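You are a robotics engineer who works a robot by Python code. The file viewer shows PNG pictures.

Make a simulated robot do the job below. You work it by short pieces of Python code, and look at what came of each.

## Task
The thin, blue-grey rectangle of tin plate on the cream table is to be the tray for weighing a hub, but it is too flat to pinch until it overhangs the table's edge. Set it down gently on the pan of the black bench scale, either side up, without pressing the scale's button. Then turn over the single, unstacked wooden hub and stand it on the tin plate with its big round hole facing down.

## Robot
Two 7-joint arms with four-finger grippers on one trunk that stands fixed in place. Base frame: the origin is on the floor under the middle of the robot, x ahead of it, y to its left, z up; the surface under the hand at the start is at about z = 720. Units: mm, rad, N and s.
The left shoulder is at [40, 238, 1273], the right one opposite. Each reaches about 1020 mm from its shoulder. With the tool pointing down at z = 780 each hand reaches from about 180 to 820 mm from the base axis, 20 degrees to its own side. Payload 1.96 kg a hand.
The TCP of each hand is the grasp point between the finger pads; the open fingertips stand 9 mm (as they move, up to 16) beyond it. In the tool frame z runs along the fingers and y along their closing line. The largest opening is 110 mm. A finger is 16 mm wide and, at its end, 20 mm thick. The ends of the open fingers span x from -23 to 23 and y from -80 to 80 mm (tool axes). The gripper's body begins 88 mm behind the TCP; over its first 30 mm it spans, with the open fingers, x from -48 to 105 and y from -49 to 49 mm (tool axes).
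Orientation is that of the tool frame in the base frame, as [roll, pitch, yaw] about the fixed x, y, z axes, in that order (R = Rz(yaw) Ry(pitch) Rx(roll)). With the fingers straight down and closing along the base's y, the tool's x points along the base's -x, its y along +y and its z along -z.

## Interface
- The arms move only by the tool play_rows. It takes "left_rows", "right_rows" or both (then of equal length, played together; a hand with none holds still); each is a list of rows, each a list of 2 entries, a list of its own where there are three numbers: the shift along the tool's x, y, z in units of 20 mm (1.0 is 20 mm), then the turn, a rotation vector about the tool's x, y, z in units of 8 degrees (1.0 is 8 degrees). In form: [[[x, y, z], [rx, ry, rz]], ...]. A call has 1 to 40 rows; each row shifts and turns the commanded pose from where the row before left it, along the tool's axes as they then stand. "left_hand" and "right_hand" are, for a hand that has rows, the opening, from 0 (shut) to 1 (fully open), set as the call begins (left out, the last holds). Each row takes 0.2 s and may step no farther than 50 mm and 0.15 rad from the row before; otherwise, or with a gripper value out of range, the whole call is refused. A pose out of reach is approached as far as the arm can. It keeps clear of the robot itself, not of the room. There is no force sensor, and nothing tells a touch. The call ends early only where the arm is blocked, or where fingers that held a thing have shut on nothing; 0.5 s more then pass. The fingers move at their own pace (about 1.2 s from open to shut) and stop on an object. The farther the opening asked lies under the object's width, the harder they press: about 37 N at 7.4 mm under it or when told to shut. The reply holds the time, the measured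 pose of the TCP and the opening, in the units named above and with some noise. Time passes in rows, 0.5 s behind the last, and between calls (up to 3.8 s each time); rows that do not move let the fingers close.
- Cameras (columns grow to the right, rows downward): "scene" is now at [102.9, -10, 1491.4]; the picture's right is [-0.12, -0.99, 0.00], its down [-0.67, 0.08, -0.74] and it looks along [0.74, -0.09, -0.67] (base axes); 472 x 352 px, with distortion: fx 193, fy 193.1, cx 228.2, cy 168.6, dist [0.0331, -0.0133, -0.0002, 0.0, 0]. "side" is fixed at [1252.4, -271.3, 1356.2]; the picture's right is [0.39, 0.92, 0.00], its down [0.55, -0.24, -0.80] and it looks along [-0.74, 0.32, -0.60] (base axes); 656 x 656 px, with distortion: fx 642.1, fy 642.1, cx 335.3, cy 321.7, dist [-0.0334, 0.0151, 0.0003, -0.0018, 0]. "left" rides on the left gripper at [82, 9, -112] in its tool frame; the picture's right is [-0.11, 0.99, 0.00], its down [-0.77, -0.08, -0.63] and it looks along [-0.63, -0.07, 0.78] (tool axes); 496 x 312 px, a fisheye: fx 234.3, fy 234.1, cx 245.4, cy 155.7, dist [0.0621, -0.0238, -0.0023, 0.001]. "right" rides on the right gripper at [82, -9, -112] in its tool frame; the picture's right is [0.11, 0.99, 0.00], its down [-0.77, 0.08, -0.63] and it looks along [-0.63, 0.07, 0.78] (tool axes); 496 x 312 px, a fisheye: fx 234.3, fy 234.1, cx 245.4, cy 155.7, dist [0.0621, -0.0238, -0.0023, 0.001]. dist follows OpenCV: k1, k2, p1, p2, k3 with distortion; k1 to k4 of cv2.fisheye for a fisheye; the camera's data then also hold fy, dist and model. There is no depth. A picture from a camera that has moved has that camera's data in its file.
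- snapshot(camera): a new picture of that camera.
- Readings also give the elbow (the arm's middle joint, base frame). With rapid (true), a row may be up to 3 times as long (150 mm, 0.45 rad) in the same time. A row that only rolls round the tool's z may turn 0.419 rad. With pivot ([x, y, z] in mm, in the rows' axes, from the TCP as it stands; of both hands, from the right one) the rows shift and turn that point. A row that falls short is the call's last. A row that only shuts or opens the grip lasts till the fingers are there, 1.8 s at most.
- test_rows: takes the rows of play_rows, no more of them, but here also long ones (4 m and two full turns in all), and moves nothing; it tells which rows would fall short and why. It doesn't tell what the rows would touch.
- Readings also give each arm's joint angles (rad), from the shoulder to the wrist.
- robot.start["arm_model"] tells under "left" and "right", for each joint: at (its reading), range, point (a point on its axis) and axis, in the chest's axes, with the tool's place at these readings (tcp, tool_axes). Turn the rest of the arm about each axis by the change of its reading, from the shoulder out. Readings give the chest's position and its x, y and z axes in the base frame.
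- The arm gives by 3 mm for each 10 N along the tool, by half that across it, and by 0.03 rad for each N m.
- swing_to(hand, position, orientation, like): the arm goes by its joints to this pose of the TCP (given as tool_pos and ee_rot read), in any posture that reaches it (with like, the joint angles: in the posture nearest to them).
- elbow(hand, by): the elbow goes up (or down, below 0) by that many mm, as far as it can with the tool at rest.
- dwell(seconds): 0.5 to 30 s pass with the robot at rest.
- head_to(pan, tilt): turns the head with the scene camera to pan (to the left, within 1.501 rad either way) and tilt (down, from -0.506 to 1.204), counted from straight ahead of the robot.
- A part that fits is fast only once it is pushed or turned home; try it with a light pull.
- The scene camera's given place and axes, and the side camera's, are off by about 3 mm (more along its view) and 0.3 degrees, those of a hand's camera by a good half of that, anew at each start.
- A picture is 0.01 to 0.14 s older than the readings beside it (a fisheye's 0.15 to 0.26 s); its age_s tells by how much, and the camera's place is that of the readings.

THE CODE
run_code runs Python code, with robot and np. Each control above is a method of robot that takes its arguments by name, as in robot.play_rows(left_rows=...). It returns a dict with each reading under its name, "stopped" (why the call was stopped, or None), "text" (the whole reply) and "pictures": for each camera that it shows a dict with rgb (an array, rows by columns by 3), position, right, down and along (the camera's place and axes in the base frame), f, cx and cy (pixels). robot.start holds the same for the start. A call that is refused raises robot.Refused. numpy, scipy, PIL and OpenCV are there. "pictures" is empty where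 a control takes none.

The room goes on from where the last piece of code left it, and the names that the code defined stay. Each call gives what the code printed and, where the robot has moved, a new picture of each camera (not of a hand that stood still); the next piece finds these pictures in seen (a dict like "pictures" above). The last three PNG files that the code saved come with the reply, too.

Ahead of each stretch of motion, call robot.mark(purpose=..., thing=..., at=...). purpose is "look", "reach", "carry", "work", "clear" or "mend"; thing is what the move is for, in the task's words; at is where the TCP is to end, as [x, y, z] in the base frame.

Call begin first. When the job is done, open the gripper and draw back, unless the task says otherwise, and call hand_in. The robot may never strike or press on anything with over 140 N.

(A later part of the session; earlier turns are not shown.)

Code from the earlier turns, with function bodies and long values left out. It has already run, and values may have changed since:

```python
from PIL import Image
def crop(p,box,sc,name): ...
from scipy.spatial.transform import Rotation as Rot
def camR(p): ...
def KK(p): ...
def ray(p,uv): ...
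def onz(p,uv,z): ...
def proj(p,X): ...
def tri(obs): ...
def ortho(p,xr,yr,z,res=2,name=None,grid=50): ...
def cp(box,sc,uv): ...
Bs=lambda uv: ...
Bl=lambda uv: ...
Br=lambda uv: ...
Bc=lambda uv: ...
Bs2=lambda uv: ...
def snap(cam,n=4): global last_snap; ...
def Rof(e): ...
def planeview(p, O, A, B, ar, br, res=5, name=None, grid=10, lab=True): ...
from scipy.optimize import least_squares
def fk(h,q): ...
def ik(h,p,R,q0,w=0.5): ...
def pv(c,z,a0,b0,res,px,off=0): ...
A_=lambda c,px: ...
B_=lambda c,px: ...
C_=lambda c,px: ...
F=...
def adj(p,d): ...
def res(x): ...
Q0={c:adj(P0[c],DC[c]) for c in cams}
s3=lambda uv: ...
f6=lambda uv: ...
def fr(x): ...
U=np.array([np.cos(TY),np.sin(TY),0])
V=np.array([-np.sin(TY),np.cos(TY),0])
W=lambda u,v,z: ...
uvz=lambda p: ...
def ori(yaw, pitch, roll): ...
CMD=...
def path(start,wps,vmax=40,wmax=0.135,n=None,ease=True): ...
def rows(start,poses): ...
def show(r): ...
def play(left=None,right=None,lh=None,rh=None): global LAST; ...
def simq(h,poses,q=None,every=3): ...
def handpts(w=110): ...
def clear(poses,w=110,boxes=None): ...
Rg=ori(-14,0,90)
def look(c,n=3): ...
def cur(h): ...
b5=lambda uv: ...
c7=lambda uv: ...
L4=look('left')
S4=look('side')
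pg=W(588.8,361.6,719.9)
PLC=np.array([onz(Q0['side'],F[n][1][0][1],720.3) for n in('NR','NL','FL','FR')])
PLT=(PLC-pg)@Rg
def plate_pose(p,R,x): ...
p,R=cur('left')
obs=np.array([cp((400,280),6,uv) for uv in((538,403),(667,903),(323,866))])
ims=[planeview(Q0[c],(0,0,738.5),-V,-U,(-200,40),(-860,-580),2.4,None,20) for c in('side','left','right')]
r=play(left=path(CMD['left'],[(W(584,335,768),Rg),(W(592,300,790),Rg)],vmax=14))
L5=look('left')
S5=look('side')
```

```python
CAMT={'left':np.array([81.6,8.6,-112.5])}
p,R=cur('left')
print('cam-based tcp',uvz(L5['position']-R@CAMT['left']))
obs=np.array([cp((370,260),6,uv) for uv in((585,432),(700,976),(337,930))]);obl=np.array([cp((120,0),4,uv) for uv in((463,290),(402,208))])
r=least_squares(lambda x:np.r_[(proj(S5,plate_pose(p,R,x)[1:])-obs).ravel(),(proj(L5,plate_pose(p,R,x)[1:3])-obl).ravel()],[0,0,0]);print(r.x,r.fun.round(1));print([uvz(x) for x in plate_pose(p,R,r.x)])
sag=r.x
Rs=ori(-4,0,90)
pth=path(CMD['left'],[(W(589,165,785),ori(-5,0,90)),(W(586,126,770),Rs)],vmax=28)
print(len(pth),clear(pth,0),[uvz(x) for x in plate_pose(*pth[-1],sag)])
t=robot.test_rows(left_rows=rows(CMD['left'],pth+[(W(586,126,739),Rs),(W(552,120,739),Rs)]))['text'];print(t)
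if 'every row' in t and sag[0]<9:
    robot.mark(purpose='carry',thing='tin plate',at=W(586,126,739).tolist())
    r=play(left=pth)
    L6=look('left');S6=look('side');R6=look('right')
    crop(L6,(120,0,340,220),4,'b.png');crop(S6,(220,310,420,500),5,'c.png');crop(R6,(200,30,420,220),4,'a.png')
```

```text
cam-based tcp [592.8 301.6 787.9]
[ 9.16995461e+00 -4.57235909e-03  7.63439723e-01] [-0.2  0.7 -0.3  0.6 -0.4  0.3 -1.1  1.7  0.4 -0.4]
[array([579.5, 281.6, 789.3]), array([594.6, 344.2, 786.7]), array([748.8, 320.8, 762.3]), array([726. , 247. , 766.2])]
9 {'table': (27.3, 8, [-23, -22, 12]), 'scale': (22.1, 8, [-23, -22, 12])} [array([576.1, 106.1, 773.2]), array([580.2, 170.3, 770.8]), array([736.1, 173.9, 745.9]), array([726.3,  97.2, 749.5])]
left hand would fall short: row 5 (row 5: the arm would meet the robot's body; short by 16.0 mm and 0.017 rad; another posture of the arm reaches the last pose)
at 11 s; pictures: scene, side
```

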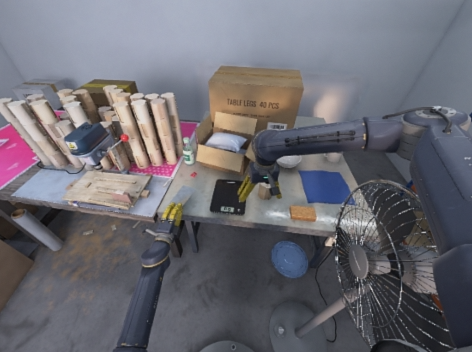

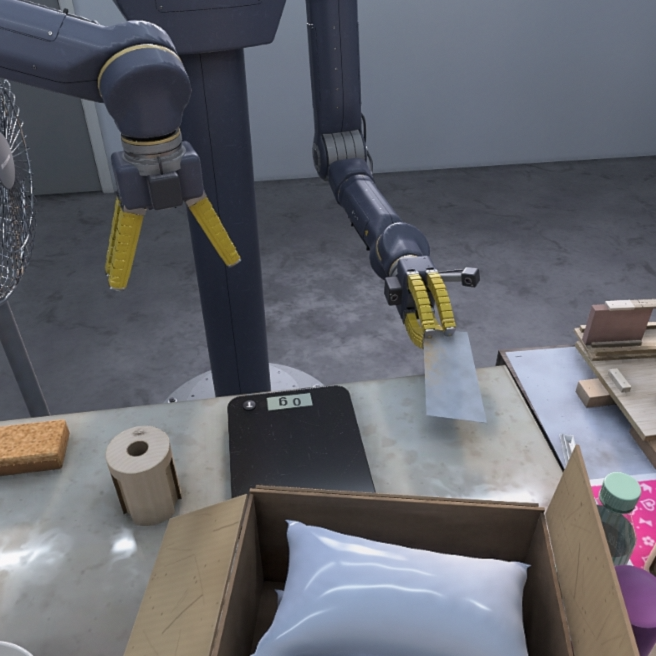

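```python
for yaw,v in((-8,128),(-14,135),(-20,142),(-26,148)):
    Rs=ori(yaw,0,90)
    pth=path(CMD['left'],[(W(589,v+40,788),Rs),(W(586,v,774),Rs)],vmax=25)
    p2=path(pth[-1],[(W(586,v,739),Rs)],vmax=15)
    p3=path(p2[-1],[(W(552,v,745),Rs),(W(570,v,800),ori(yaw,15,90)),(W(680,v-10,775),ori(yaw,35,90))])
    p4=path(p3[-1],[(W(770,80,775),ori(-8,35,90))])
    print(yaw,len(pth),len(p2),len(p3),len(p4),robot.test_rows(left_rows=rows(CMD['left'],pth+p2+p3+p4)))
```

```text
-8 9 5 9 5 {'stopped': None, 'text': "left hand would fall short: row 6, 17, 18, 19, 20, 21, 22, 23, 24, 25, 26, 27, 28 (row 6: the arm would meet the robot's body; short by 25.0 mm and 0.0 rad; no clear posture reaches the last pose from here; it does with the tool turned by [-0.122, -0.175, -0.157] rad about the base axes)", 'left hand would fall short': "row 6, 17, 18, 19, 20, 21, 22, 23, 24, 25, 26, 27, 28 (row 6: the arm would meet the robot's body; short by 25.0 mm and 0.0 rad; no clear posture reaches the last pose from here; it does with the tool turned by [-0.122, -0.175, -0.157] rad about the base axes)", 'pictures': {}}
-14 9 5 9 5 {'stopped': None, 'text': "left hand would fall short: row 17, 18, 19, 20, 21, 22, 23, 25, 26, 27, 28 (row 17: the arm would meet the robot's body; short by 20.0 mm and 0.07 rad; no clear posture reaches the last pose from here; it does with the tool turned by [-0.122, -0.175, -0.157] rad about the base axes)", 'left hand would fall short': "row 17, 18, 19, 20, 21, 22, 23, 25, 26, 27, 28 (row 17: the arm would meet the robot's body; short by 20.0 mm and 0.07 rad; no clear posture reaches the last pose from here; it does with the tool turned by [-0.122, -0.175, -0.157] rad about the base axes)", 'pictures': {}}
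-20 9 5 9 5 {'stopped': None, 'text': "left hand would fall short: row 27, 28 (row 27: the arm would meet the robot's body; short by 9.0 mm and 0.017 rad; no clear posture reaches the last pose from here; it does with the tool turned by [-0.122, -0.175, -0.157] rad about the base axes)", 'left hand would fall short': "row 27, 28 (row 27: the arm would meet the robot's body; short by 9.0 mm and 0.017 rad; no clear posture reaches the last pose from here; it does with the tool turned by [-0.122, -0.175, -0.157] rad about the base axes)", 'pictures': {}}
-26 9 5 9 5 {'stopped': None, 'text': 'left hand would fall short: row 28 (row 28: the arm would meet the other arm; short by 10.0 mm and 0.035 rad; no clear posture reaches the last pose from here; it does with the tool turned by [-0.122, -0.175, -0.157] rad about the base axes)', 'left hand would fall short': 'row 28 (row 28: the arm would meet the other arm; short by 10.0 mm and 0.035 rad; no clear posture reaches the last pose from here; it does with the tool turned by [-0.122, -0.175, -0.157] rad about the base axes)', 'pictures': {}}
at 11 s; pictures: scene, side
```

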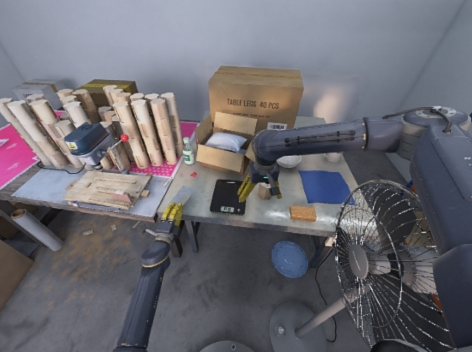

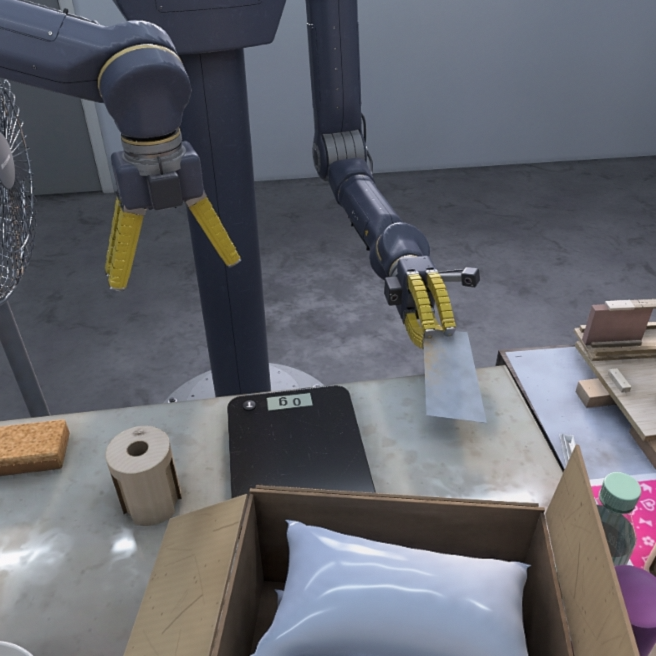

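```python
yaw,v=-17,139
Rs=ori(yaw,0,90)
pth=path(CMD['left'],[(W(589,v+40,789),Rs),(W(586,v,776),Rs)],vmax=25)
p2=path(pth[-1],[(W(586,v,739),Rs)],vmax=15)
p3=path(p2[-1],[(W(552,v+3,745),Rs),(W(570,v+5,800),ori(-26,15,90)),(W(680,v-20,775),ori(-36,35,90))])
p4=path(p3[-1],[(W(770,80,775),ori(-23,35,90))])
t=robot.test_rows(left_rows=rows(CMD['left'],pth+p2+p3+p4))['text'];print(t,[uvz(x) for x in plate_pose(*pth[-1],sag)])
if 'every row' in t:
    robot.mark(purpose='carry',thing='tin plate',at=W(586,v,739).tolist())
    r=play(left=pth)
    L6=look('left');S6=look('side');R6=look('right')
    crop(L6,(120,0,340,220),4,'b.png');crop(S6,(220,310,420,500),5,'c.png');crop(R6,(200,30,420,220),4,'a.png')
```

```text
every row is in reach [array([571.8, 121.8, 779.2]), array([590.3, 183.5, 776.8]), array([743. , 151.9, 751.9]), array([716.3,  79.4, 755.5])]
left uvz [585.6 139.6 775.6] err [-0.2  0.6 -0.4] [-0.05  0.03 -0.01] w 0.0 q [-0.024, -0.147, -0.284, 1.47, -0.194, 0.094, -1.571] elb [60.0, 162.9, 834.9]
right uvz [583.9 -50.4 934.5] err [ 0.2 -0.6  0. ] [0.03 0.06 0.03] w 110.0 q [1.576, 0.658, -1.881, 1.862, 1.927, -1.515, 1.658] elb [411.0, -482.9, 1263.0]
stopped None t 15.0
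at 15 s; pictures: scene, left, side, b.png, c.png, a.png
```

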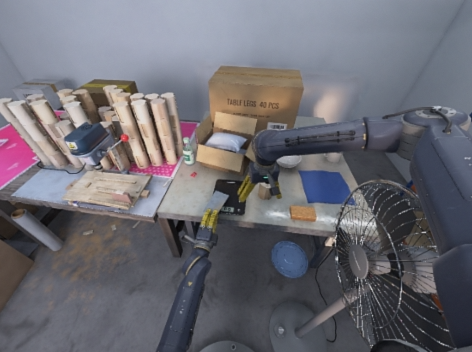

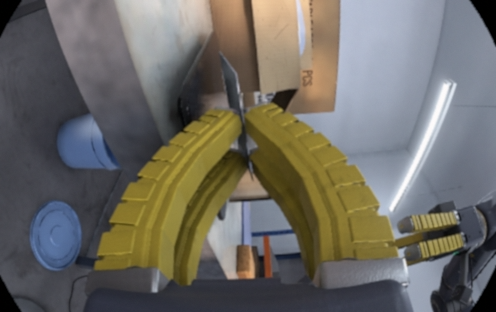

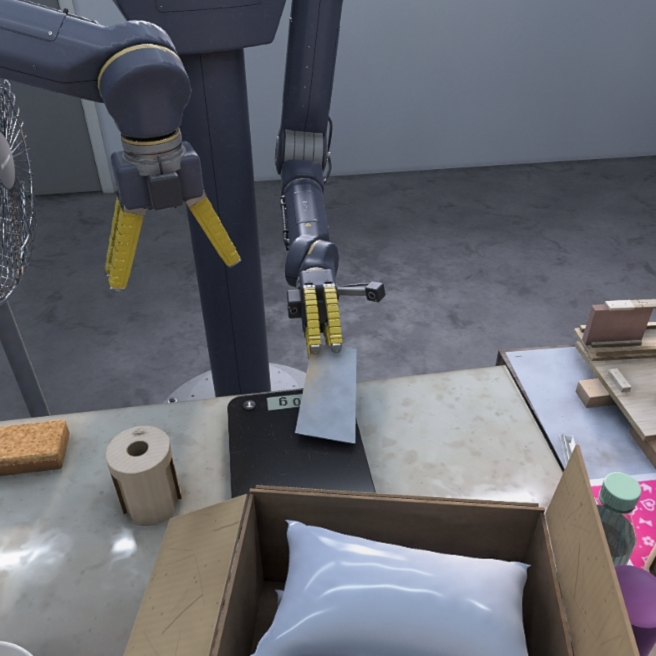

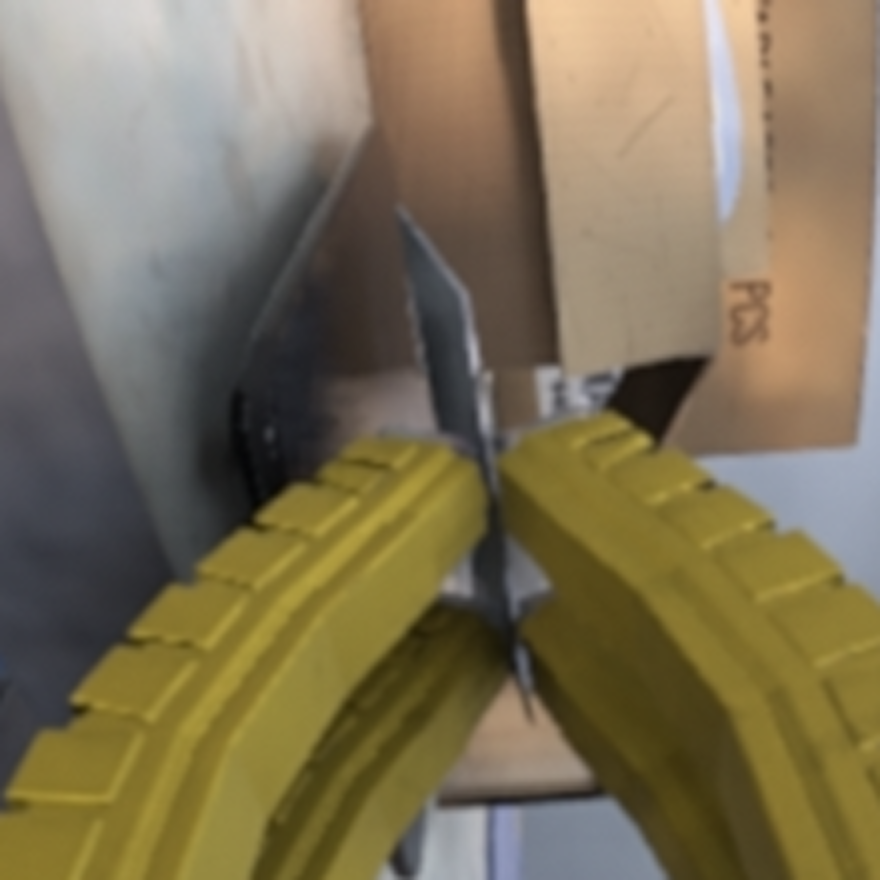

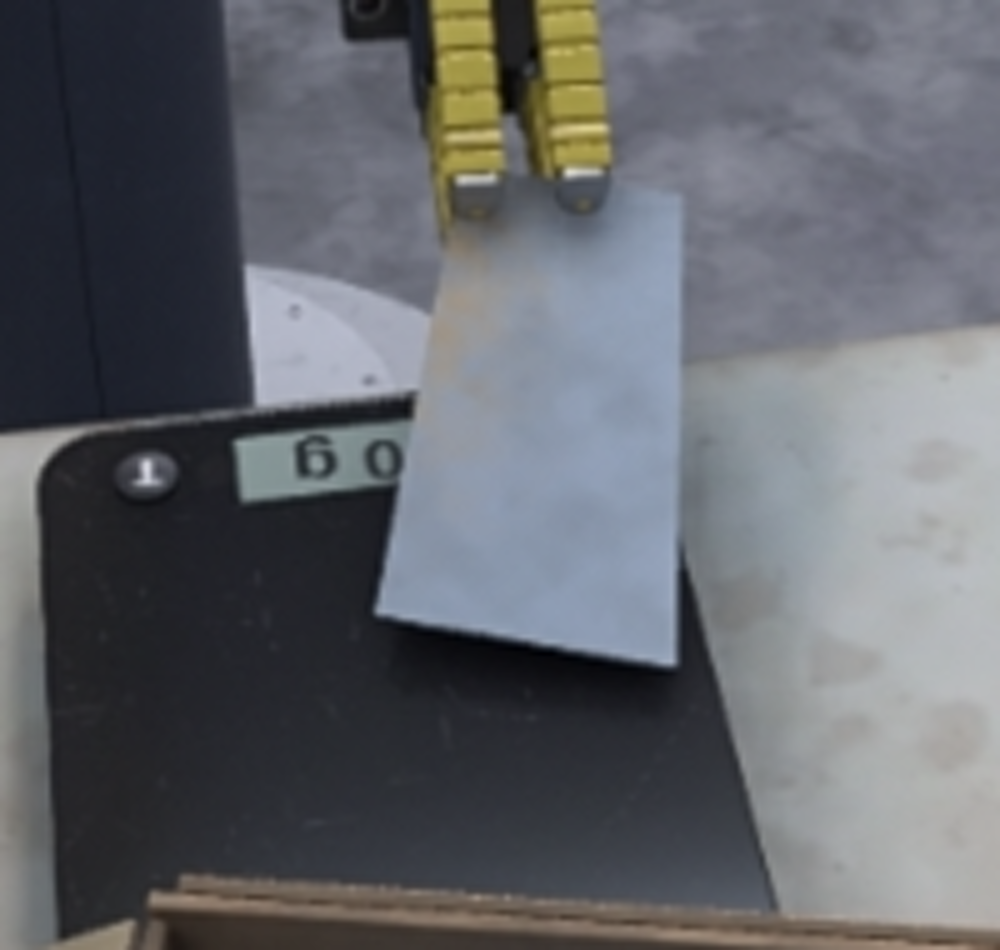

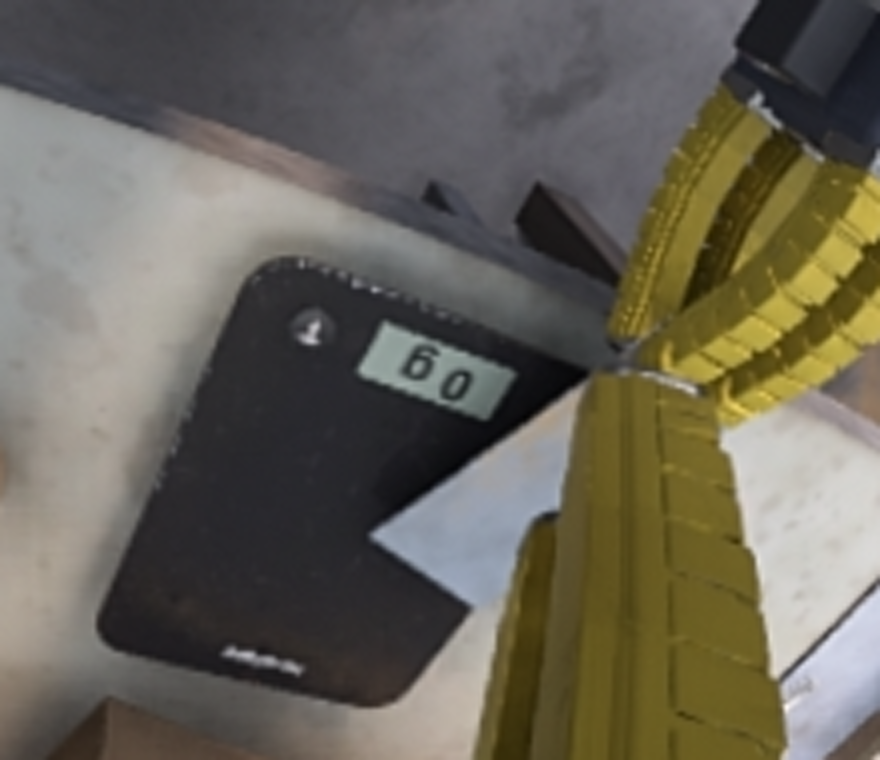

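```python
r=play(left=path(CMD['left'],[(W(586,139,739.5),Rs)],vmax=5.5))
L7=look('left');S7=look('side');R7=look('right')
crop(L7,(120,0,340,220),4,'b.png');crop(S7,(220,310,420,500),5,'c.png');crop(R7,(200,30,420,220),4,'a.png')
print(uvz(L7['position']-cur('left')[1]@CAMT['left']))
```

```text
left uvz [585.8 139.2 738.8] err [-0.1  0.2 -0.7] [-0.05  0.03 -0.12] w 0.0 q [-0.002, -0.143, -0.276, 1.34, -0.159, 0.223, -1.663] elb [72.2, 170.0, 836.7]
right uvz [583.9 -50.3 934.5] err [ 0.2 -0.5  0. ] [0.03 0.06 0.03] w 110.0 q [1.576, 0.658, -1.881, 1.862, 1.927, -1.515, 1.658] elb [411.0, -482.9, 1263.0]
stopped None t 17.1
[586.8 140.4 738.2]
at 17 s; pictures: scene, left, side, b.png, c.png, a.png
```

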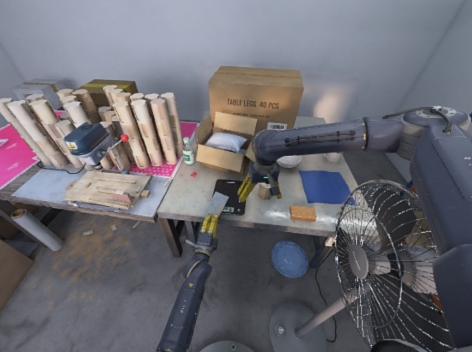

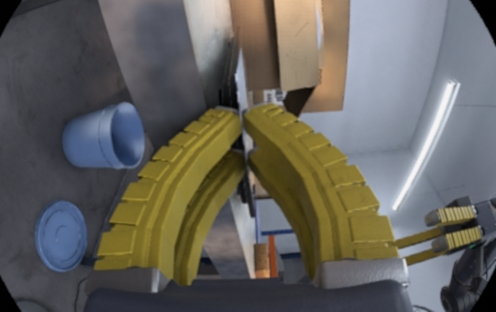

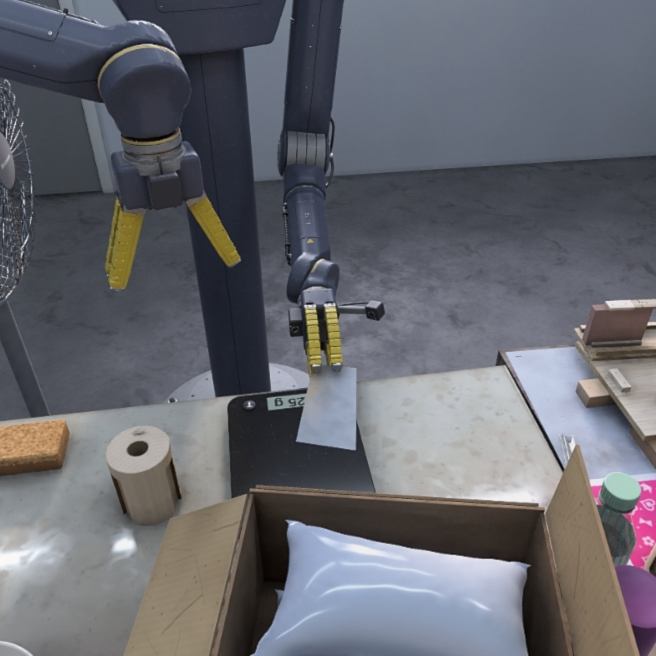

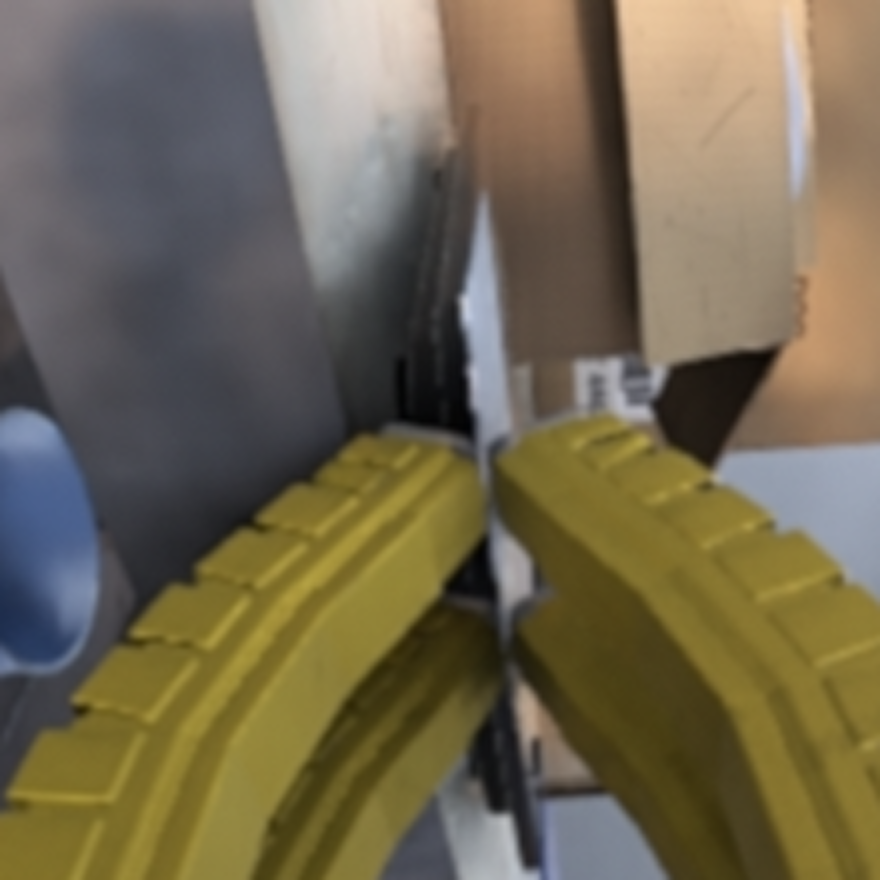

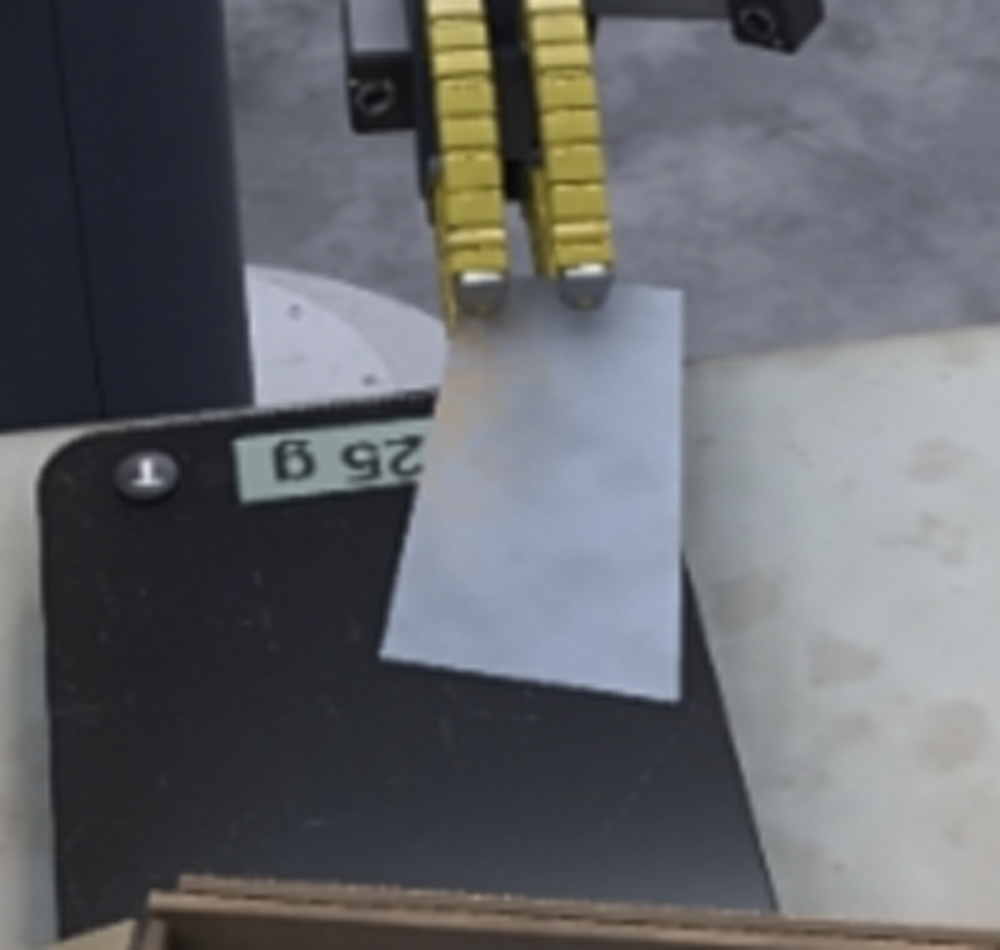

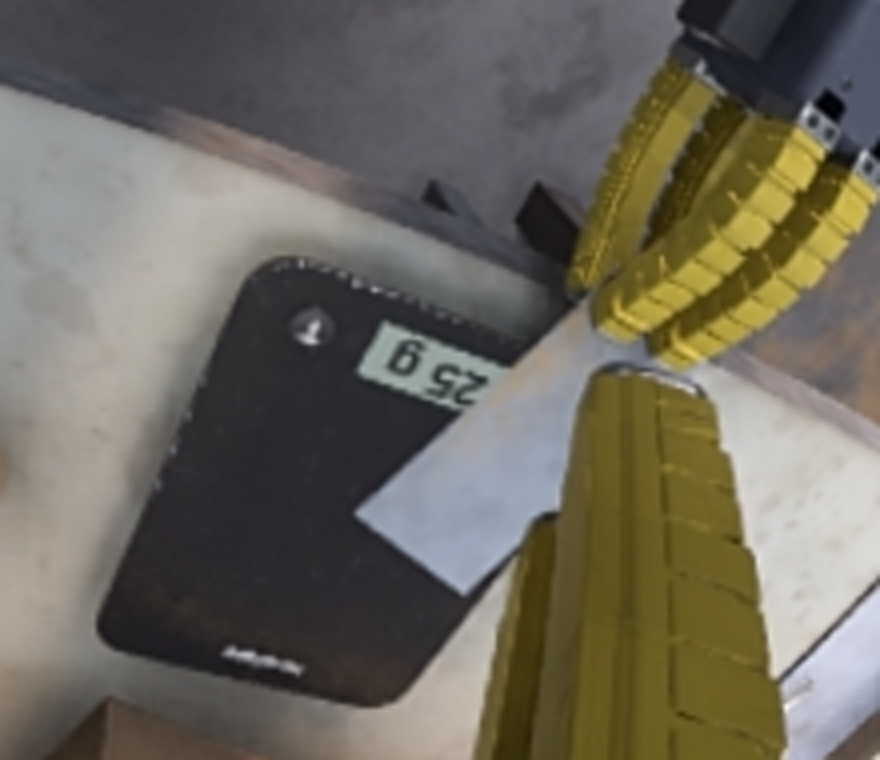

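```python
Rp=ori(-36,35,90)
p3=[CMD['left']]+path(CMD['left'],[(W(556,141,744),ori(-19,2,90)),(W(549,143,772),ori(-24,12,90)),(W(570,141,805),ori(-29,22,90)),(W(650,130,801),ori(-35,33,90)),(W(678,126,785),Rp)],vmax=24)
print(len(p3),clear(p3[2:],44,{'plate':((571,745),(80,184),(738,739))}),clear(p3,44))
for q,Q in p3: print(uvz(q),uvz(q+Q@[-20,-20,12]),uvz(q+Q@[-20,-41,15]),uvz(q+Q@[0,-52,-50]))
t=robot.test_rows(left_rows=rows(CMD['left'],p3))['text'];print(t)
```

```text
13 {'plate': (3.1, 10, [-23, -44, 12])} {'table': (2.8, 0, [23, -44, 12]), 'scale': (3.1, 12, [-23, -44, 12])}
[586.  139.  739.5] [596.9 118.4 719.5] [599.9 118.2 698.5] [536.1 141.7 687.5]
[578.7 139.4 739.7] [589.5 118.7 719.7] [592.5 118.6 698.7] [528.7 142.3 687.7]
[564.1 140.2 741.3] [574.4 119.4 721.1] [577.1 119.2 700.1] [513.5 143.8 690. ]
[551.4 142.2 754.1] [558.7 121.2 733. ] [559.6 121.  711.8] [496.8 149.1 707.5]
[549.  143.  772.7] [552.8 122.  750.6] [551.4 122.3 729.5] [490.1 153.6 732.5]
[556.6 142.3 793.1] [557.4 121.6 770.4] [554.  122.4 749.5] [494.8 156.5 758.6]
[573.5 140.6 805. ] [571.3 120.5 781.9] [566.  121.9 761.4] [509.6 158.4 776.5]
[595.3 137.8 804.5] [590.8 118.2 781.2] [584.3 120.3 761.2] [530.4 158.4 780.7]
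[617.1 134.7 803.6] [611.  115.7 780.2] [603.7 118.2 760.5] [551.8 157.5 783.2]
[638.9 131.6 802.1] [631.5 113.  778.8] [623.5 116.  759.4] [573.4 156.1 784.5]
[660.1 128.6 797.6] [651.7 110.4 774.3] [643.1 113.8 755.2] [594.5 154.4 782.3]
[672.2 126.8 789.4] [663.3 108.8 766.2] [654.5 112.4 747.2] [606.6 153.3 775.1]
[678. 126. 785.] [669.  108.1 761.7] [660.1 111.7 742.8] [612.4 152.6 771.1]
every row is in reach
at 17 s; pictures: scene, side
```

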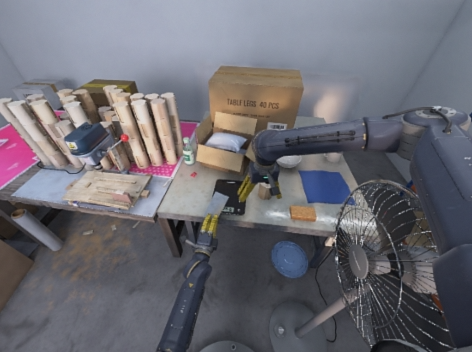

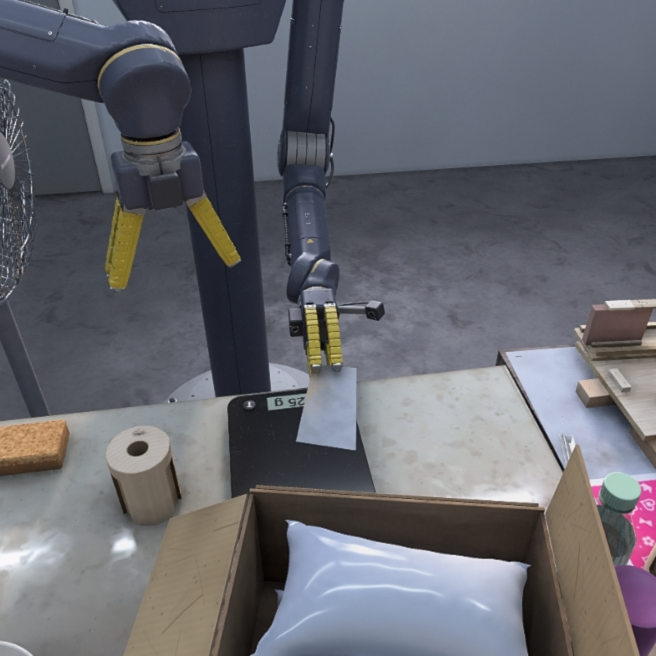

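```python
robot.mark(purpose='clear',thing='tin plate',at=W(549,143,772).tolist())
r=play(left=[CMD['left']],lh=0.4)
if r['left_width']>35:
    robot.mark(purpose='reach',thing='tin plate',at=W(678,126,777).tolist())
    r=play(left=p3[1:])
def views():
    global L7,S7,R7
    L7=look('left',2);S7=look('side',2);R7=look('right',2)
    crop(L7,(80,0,380,220),3,'b.png');crop(S7,(220,310,420,500),4,'c.png');crop(R7,(200,30,420,220),4,'a.png')
    print(uvz(L7['position']-cur('left')[1]@CAMT['left']))
views()
```

```text
left uvz [585.  139.1 738.7] err [-0.9  0.3 -0.8] [ 0.06 -0.01 -0.01] w 44.7 q [-0.007, -0.145, -0.276, 1.346, -0.159, 0.218, -1.663] elb [69.3, 167.1, 835.6]
right uvz [583.7 -50.4 934.6] err [ 0.  -0.5  0.1] [0.03 0.06 0.03] w 110.0 q [1.576, 0.658, -1.881, 1.862, 1.927, -1.515, 1.658] elb [411.0, -482.9, 1263.0]
stopped None t 18.1
left uvz [679.1 124.4 784.6] err [ 0.7 -1.8 -0.4] [-0.31 -0.03 -0.08] w 44.7 q [0.419, 0.068, -0.586, 1.452, 0.59, -0.939, -1.386] elb [242.9, 250.6, 877.0]
right uvz [583.9 -50.3 934.6] err [ 0.2 -0.5  0.1] [0.03 0.06 0.03] w 110.0 q [1.576, 0.658, -1.881, 1.862, 1.927, -1.515, 1.658] elb [411.0, -482.9, 1263.0]
stopped None t 21.0
[677.8 124.8 786. ]
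at 21 s; pictures: scene, left, side, b.png, c.png, a.png
```

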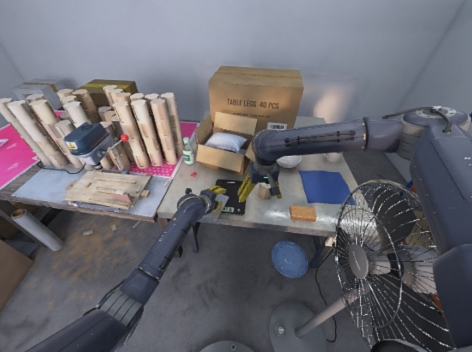

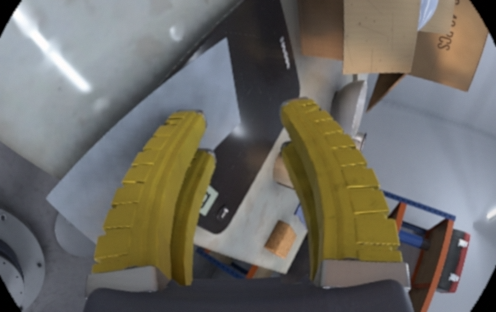

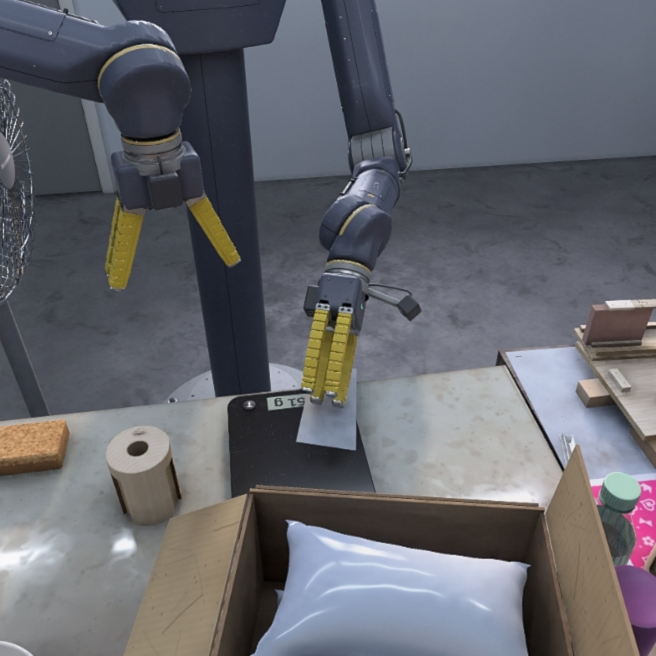

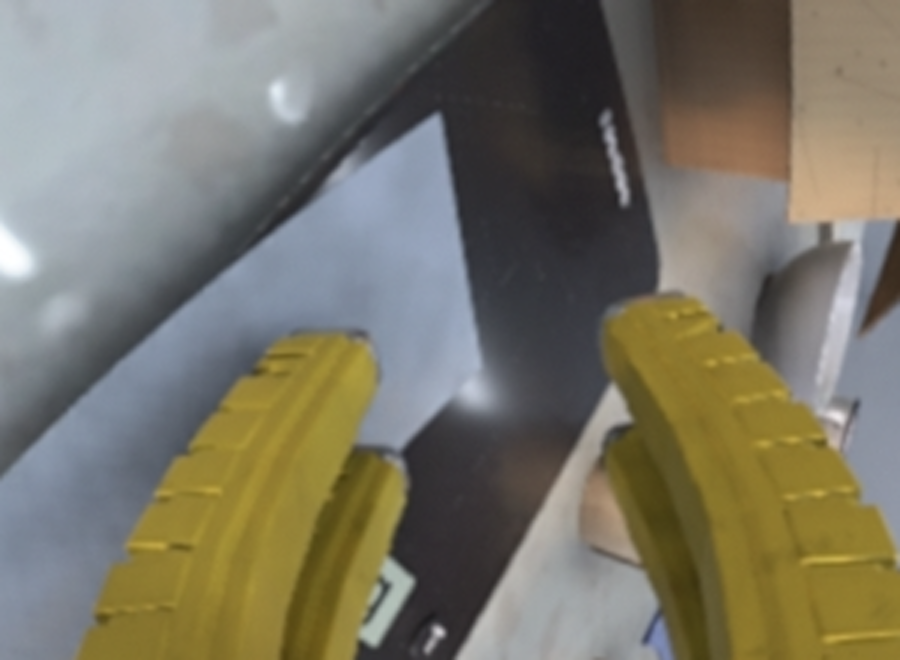

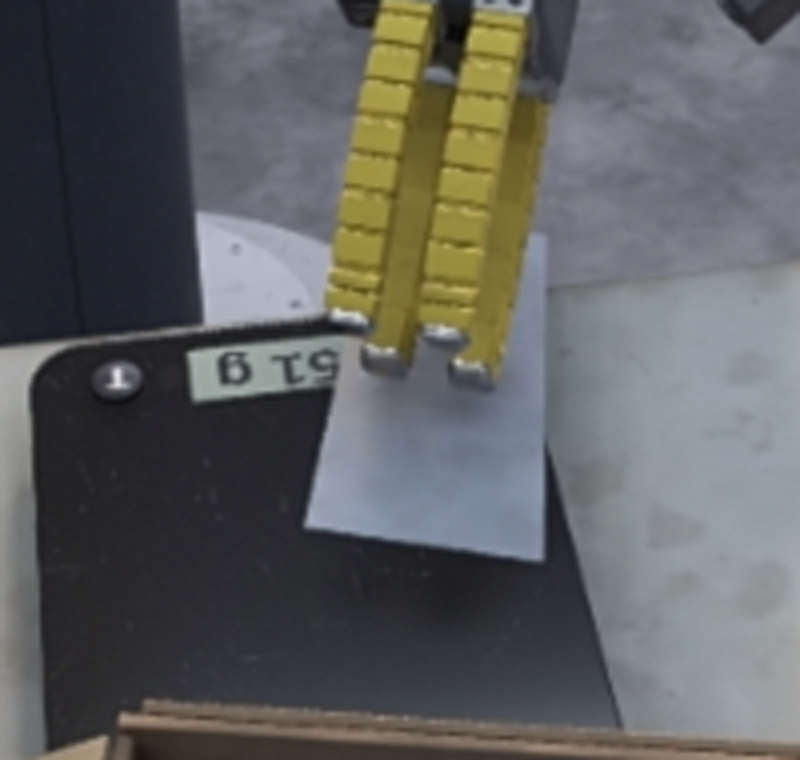

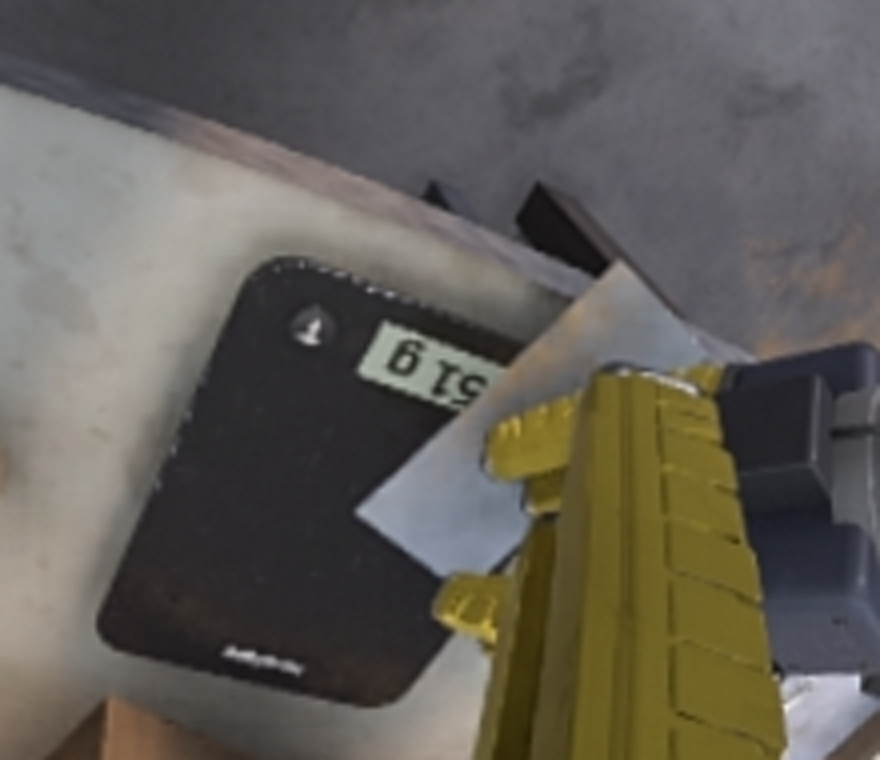

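```python
print('FL',*(lambda t:(uvz(t[0]),t[1]))(tri([(L7,cp((80,0),3,(441,111))),(S7,cp((220,310),4,(545,563)))])))
print('FR',*(lambda t:(uvz(t[0]),t[1]))(tri([(L7,cp((80,0),3,(483,380))),(S7,cp((220,310),4,(303,527))),(R7,cp((200,30),4,(352,514)))])))
print('but',*(lambda t:(uvz(t[0]),t[1]))(tri([(L7,cp((80,0),3,(433,638))),(S7,cp((220,310),4,(117,380))),(R7,cp((200,30),4,(312,328)))])))
print('NL',uvz(onz(L7,(46,199),738.3)),'NR',uvz(onz(R7,cp((200,30),4,(620,259)),738.3)))
robot.mark(purpose='work',thing='tin plate',at=W(678,126,777).tolist())
r=play(left=path(CMD['left'],[(W(678,126,777.5),Rp)],n=3,ease=False));views()
```

```text
FL [745.4 152.5 738.3] [array([-0.3, -1.1]), array([-0.6, -0.2])]
FR [717.6  78.4 739.7] [array([ 1.1, -3.2]), array([-1.1, -1.1]), array([ 0.2, -1.1])]
but [644.1  24.9 740.3] [array([0.1, 0.1]), array([0.1, 0. ]), array([-0.1, -0.1])]
NL [590.9 181.8 738.3] NR [573.6 122.4 738.3]
left uvz [676.8 127.2 778.3] err [-0.9  1.5  0.8] [-0.28  0.01  0.03] w 44.7 q [0.414, 0.063, -0.576, 1.433, 0.592, -0.92, -1.414] elb [242.8, 248.0, 879.8]
right uvz [583.8 -50.4 934.5] err [ 0.1 -0.6  0. ] [0.03 0.06 0.03] w 110.0 q [1.576, 0.658, -1.881, 1.862, 1.927, -1.515, 1.658] elb [411.0, -482.9, 1263.0]
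stopped None t 22.0
[679.3 128.6 778. ]
at 22 s; pictures: scene, left, side, b.png, c.png, a.png
```

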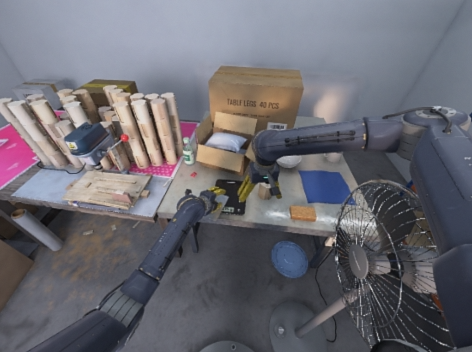

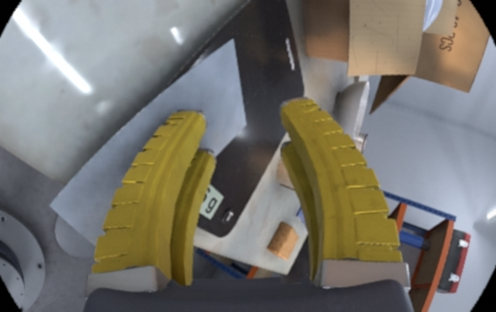

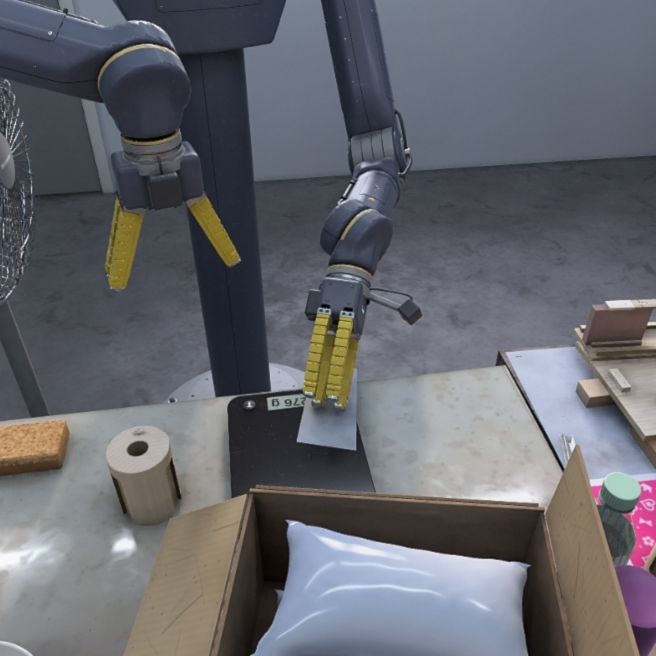

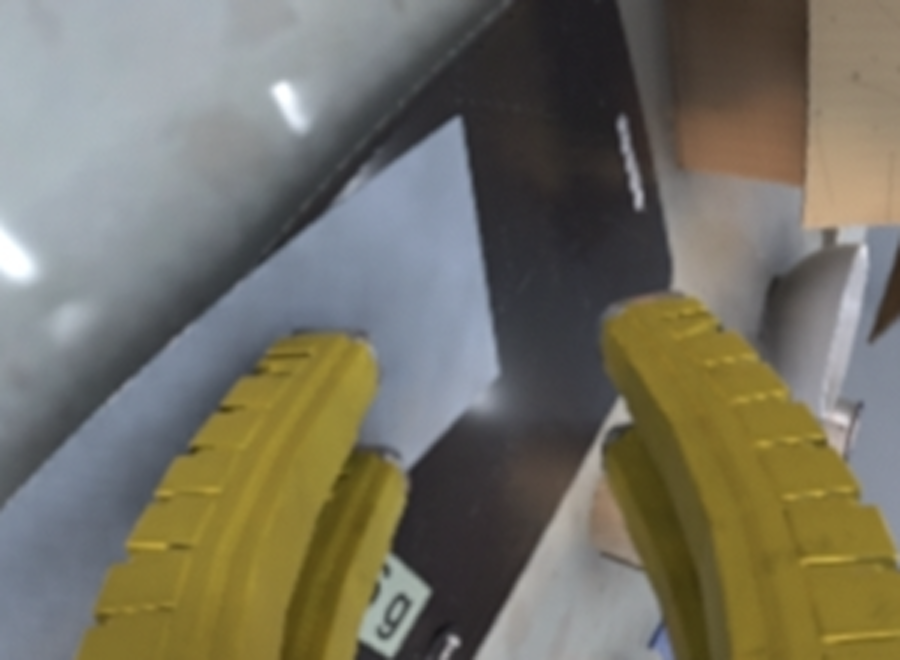

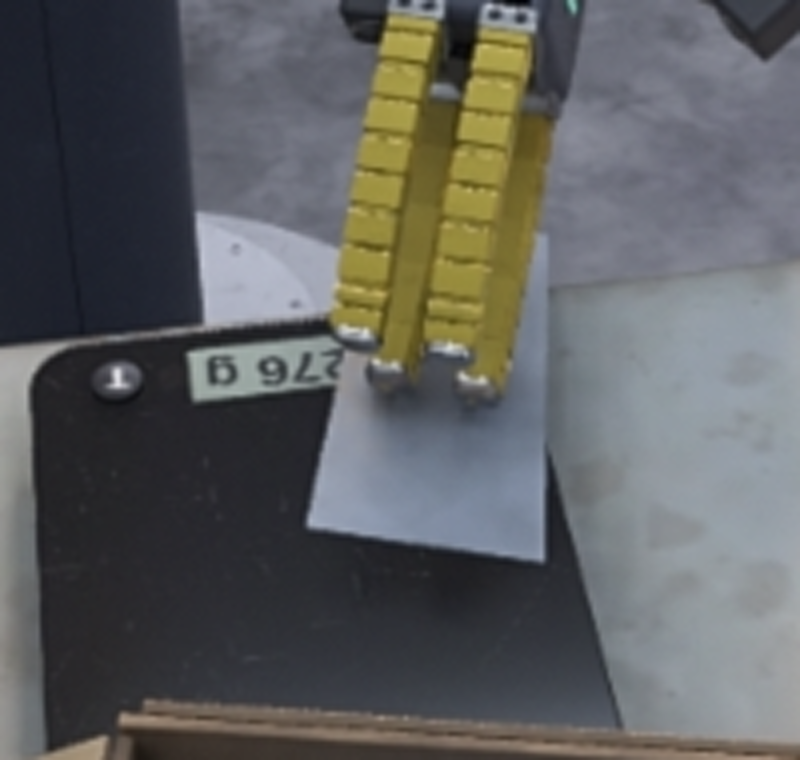

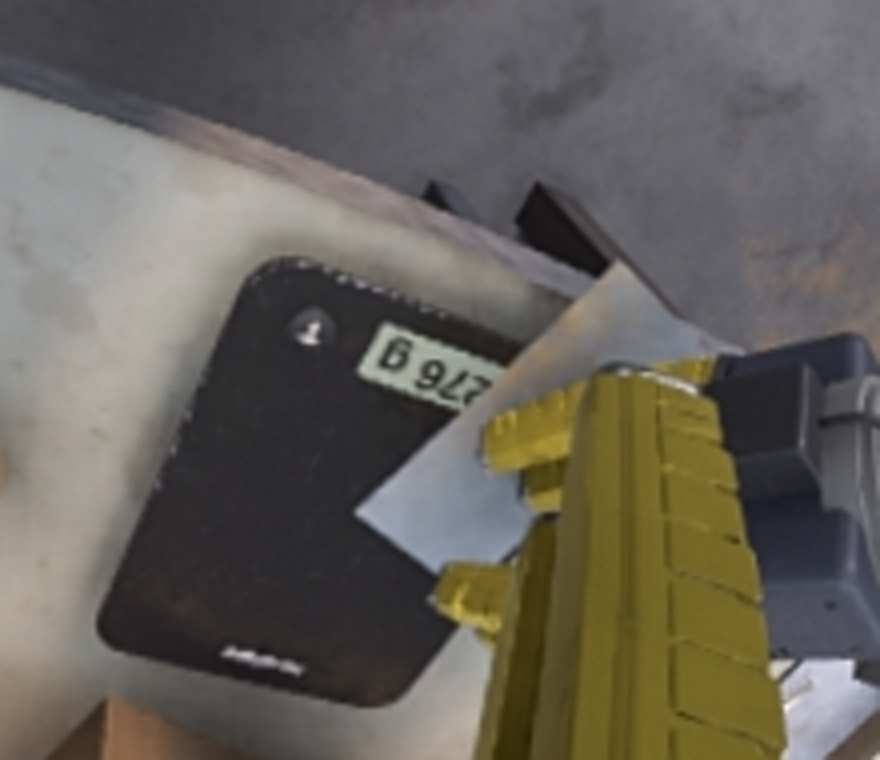

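```python
robot.mark(purpose='work',thing='tin plate',at=W(769,79,777).tolist())
r=play(left=path(CMD['left'],[(W(724,103,777.2),ori(-29,35,90))],vmax=9));views()
```

```text
left uvz [723.8 102.6 778.2] err [-0.3 -0.4  1. ] [ 0.02  0.27 -0.21] w 44.5 q [0.471, -0.082, -0.525, 1.262, 0.377, -0.881, -1.311] elb [262.8, 185.9, 891.7]
right uvz [583.8 -50.4 934.6] err [ 0.1 -0.6  0.1] [0.03 0.06 0.03] w 110.0 q [1.576, 0.658, -1.881, 1.862, 1.927, -1.515, 1.658] elb [411.0, -482.9, 1263.0]
stopped None t 23.8
[723.8 102.7 778.6]
at 24 s; pictures: scene, left, side, b.png, c.png, a.png
```

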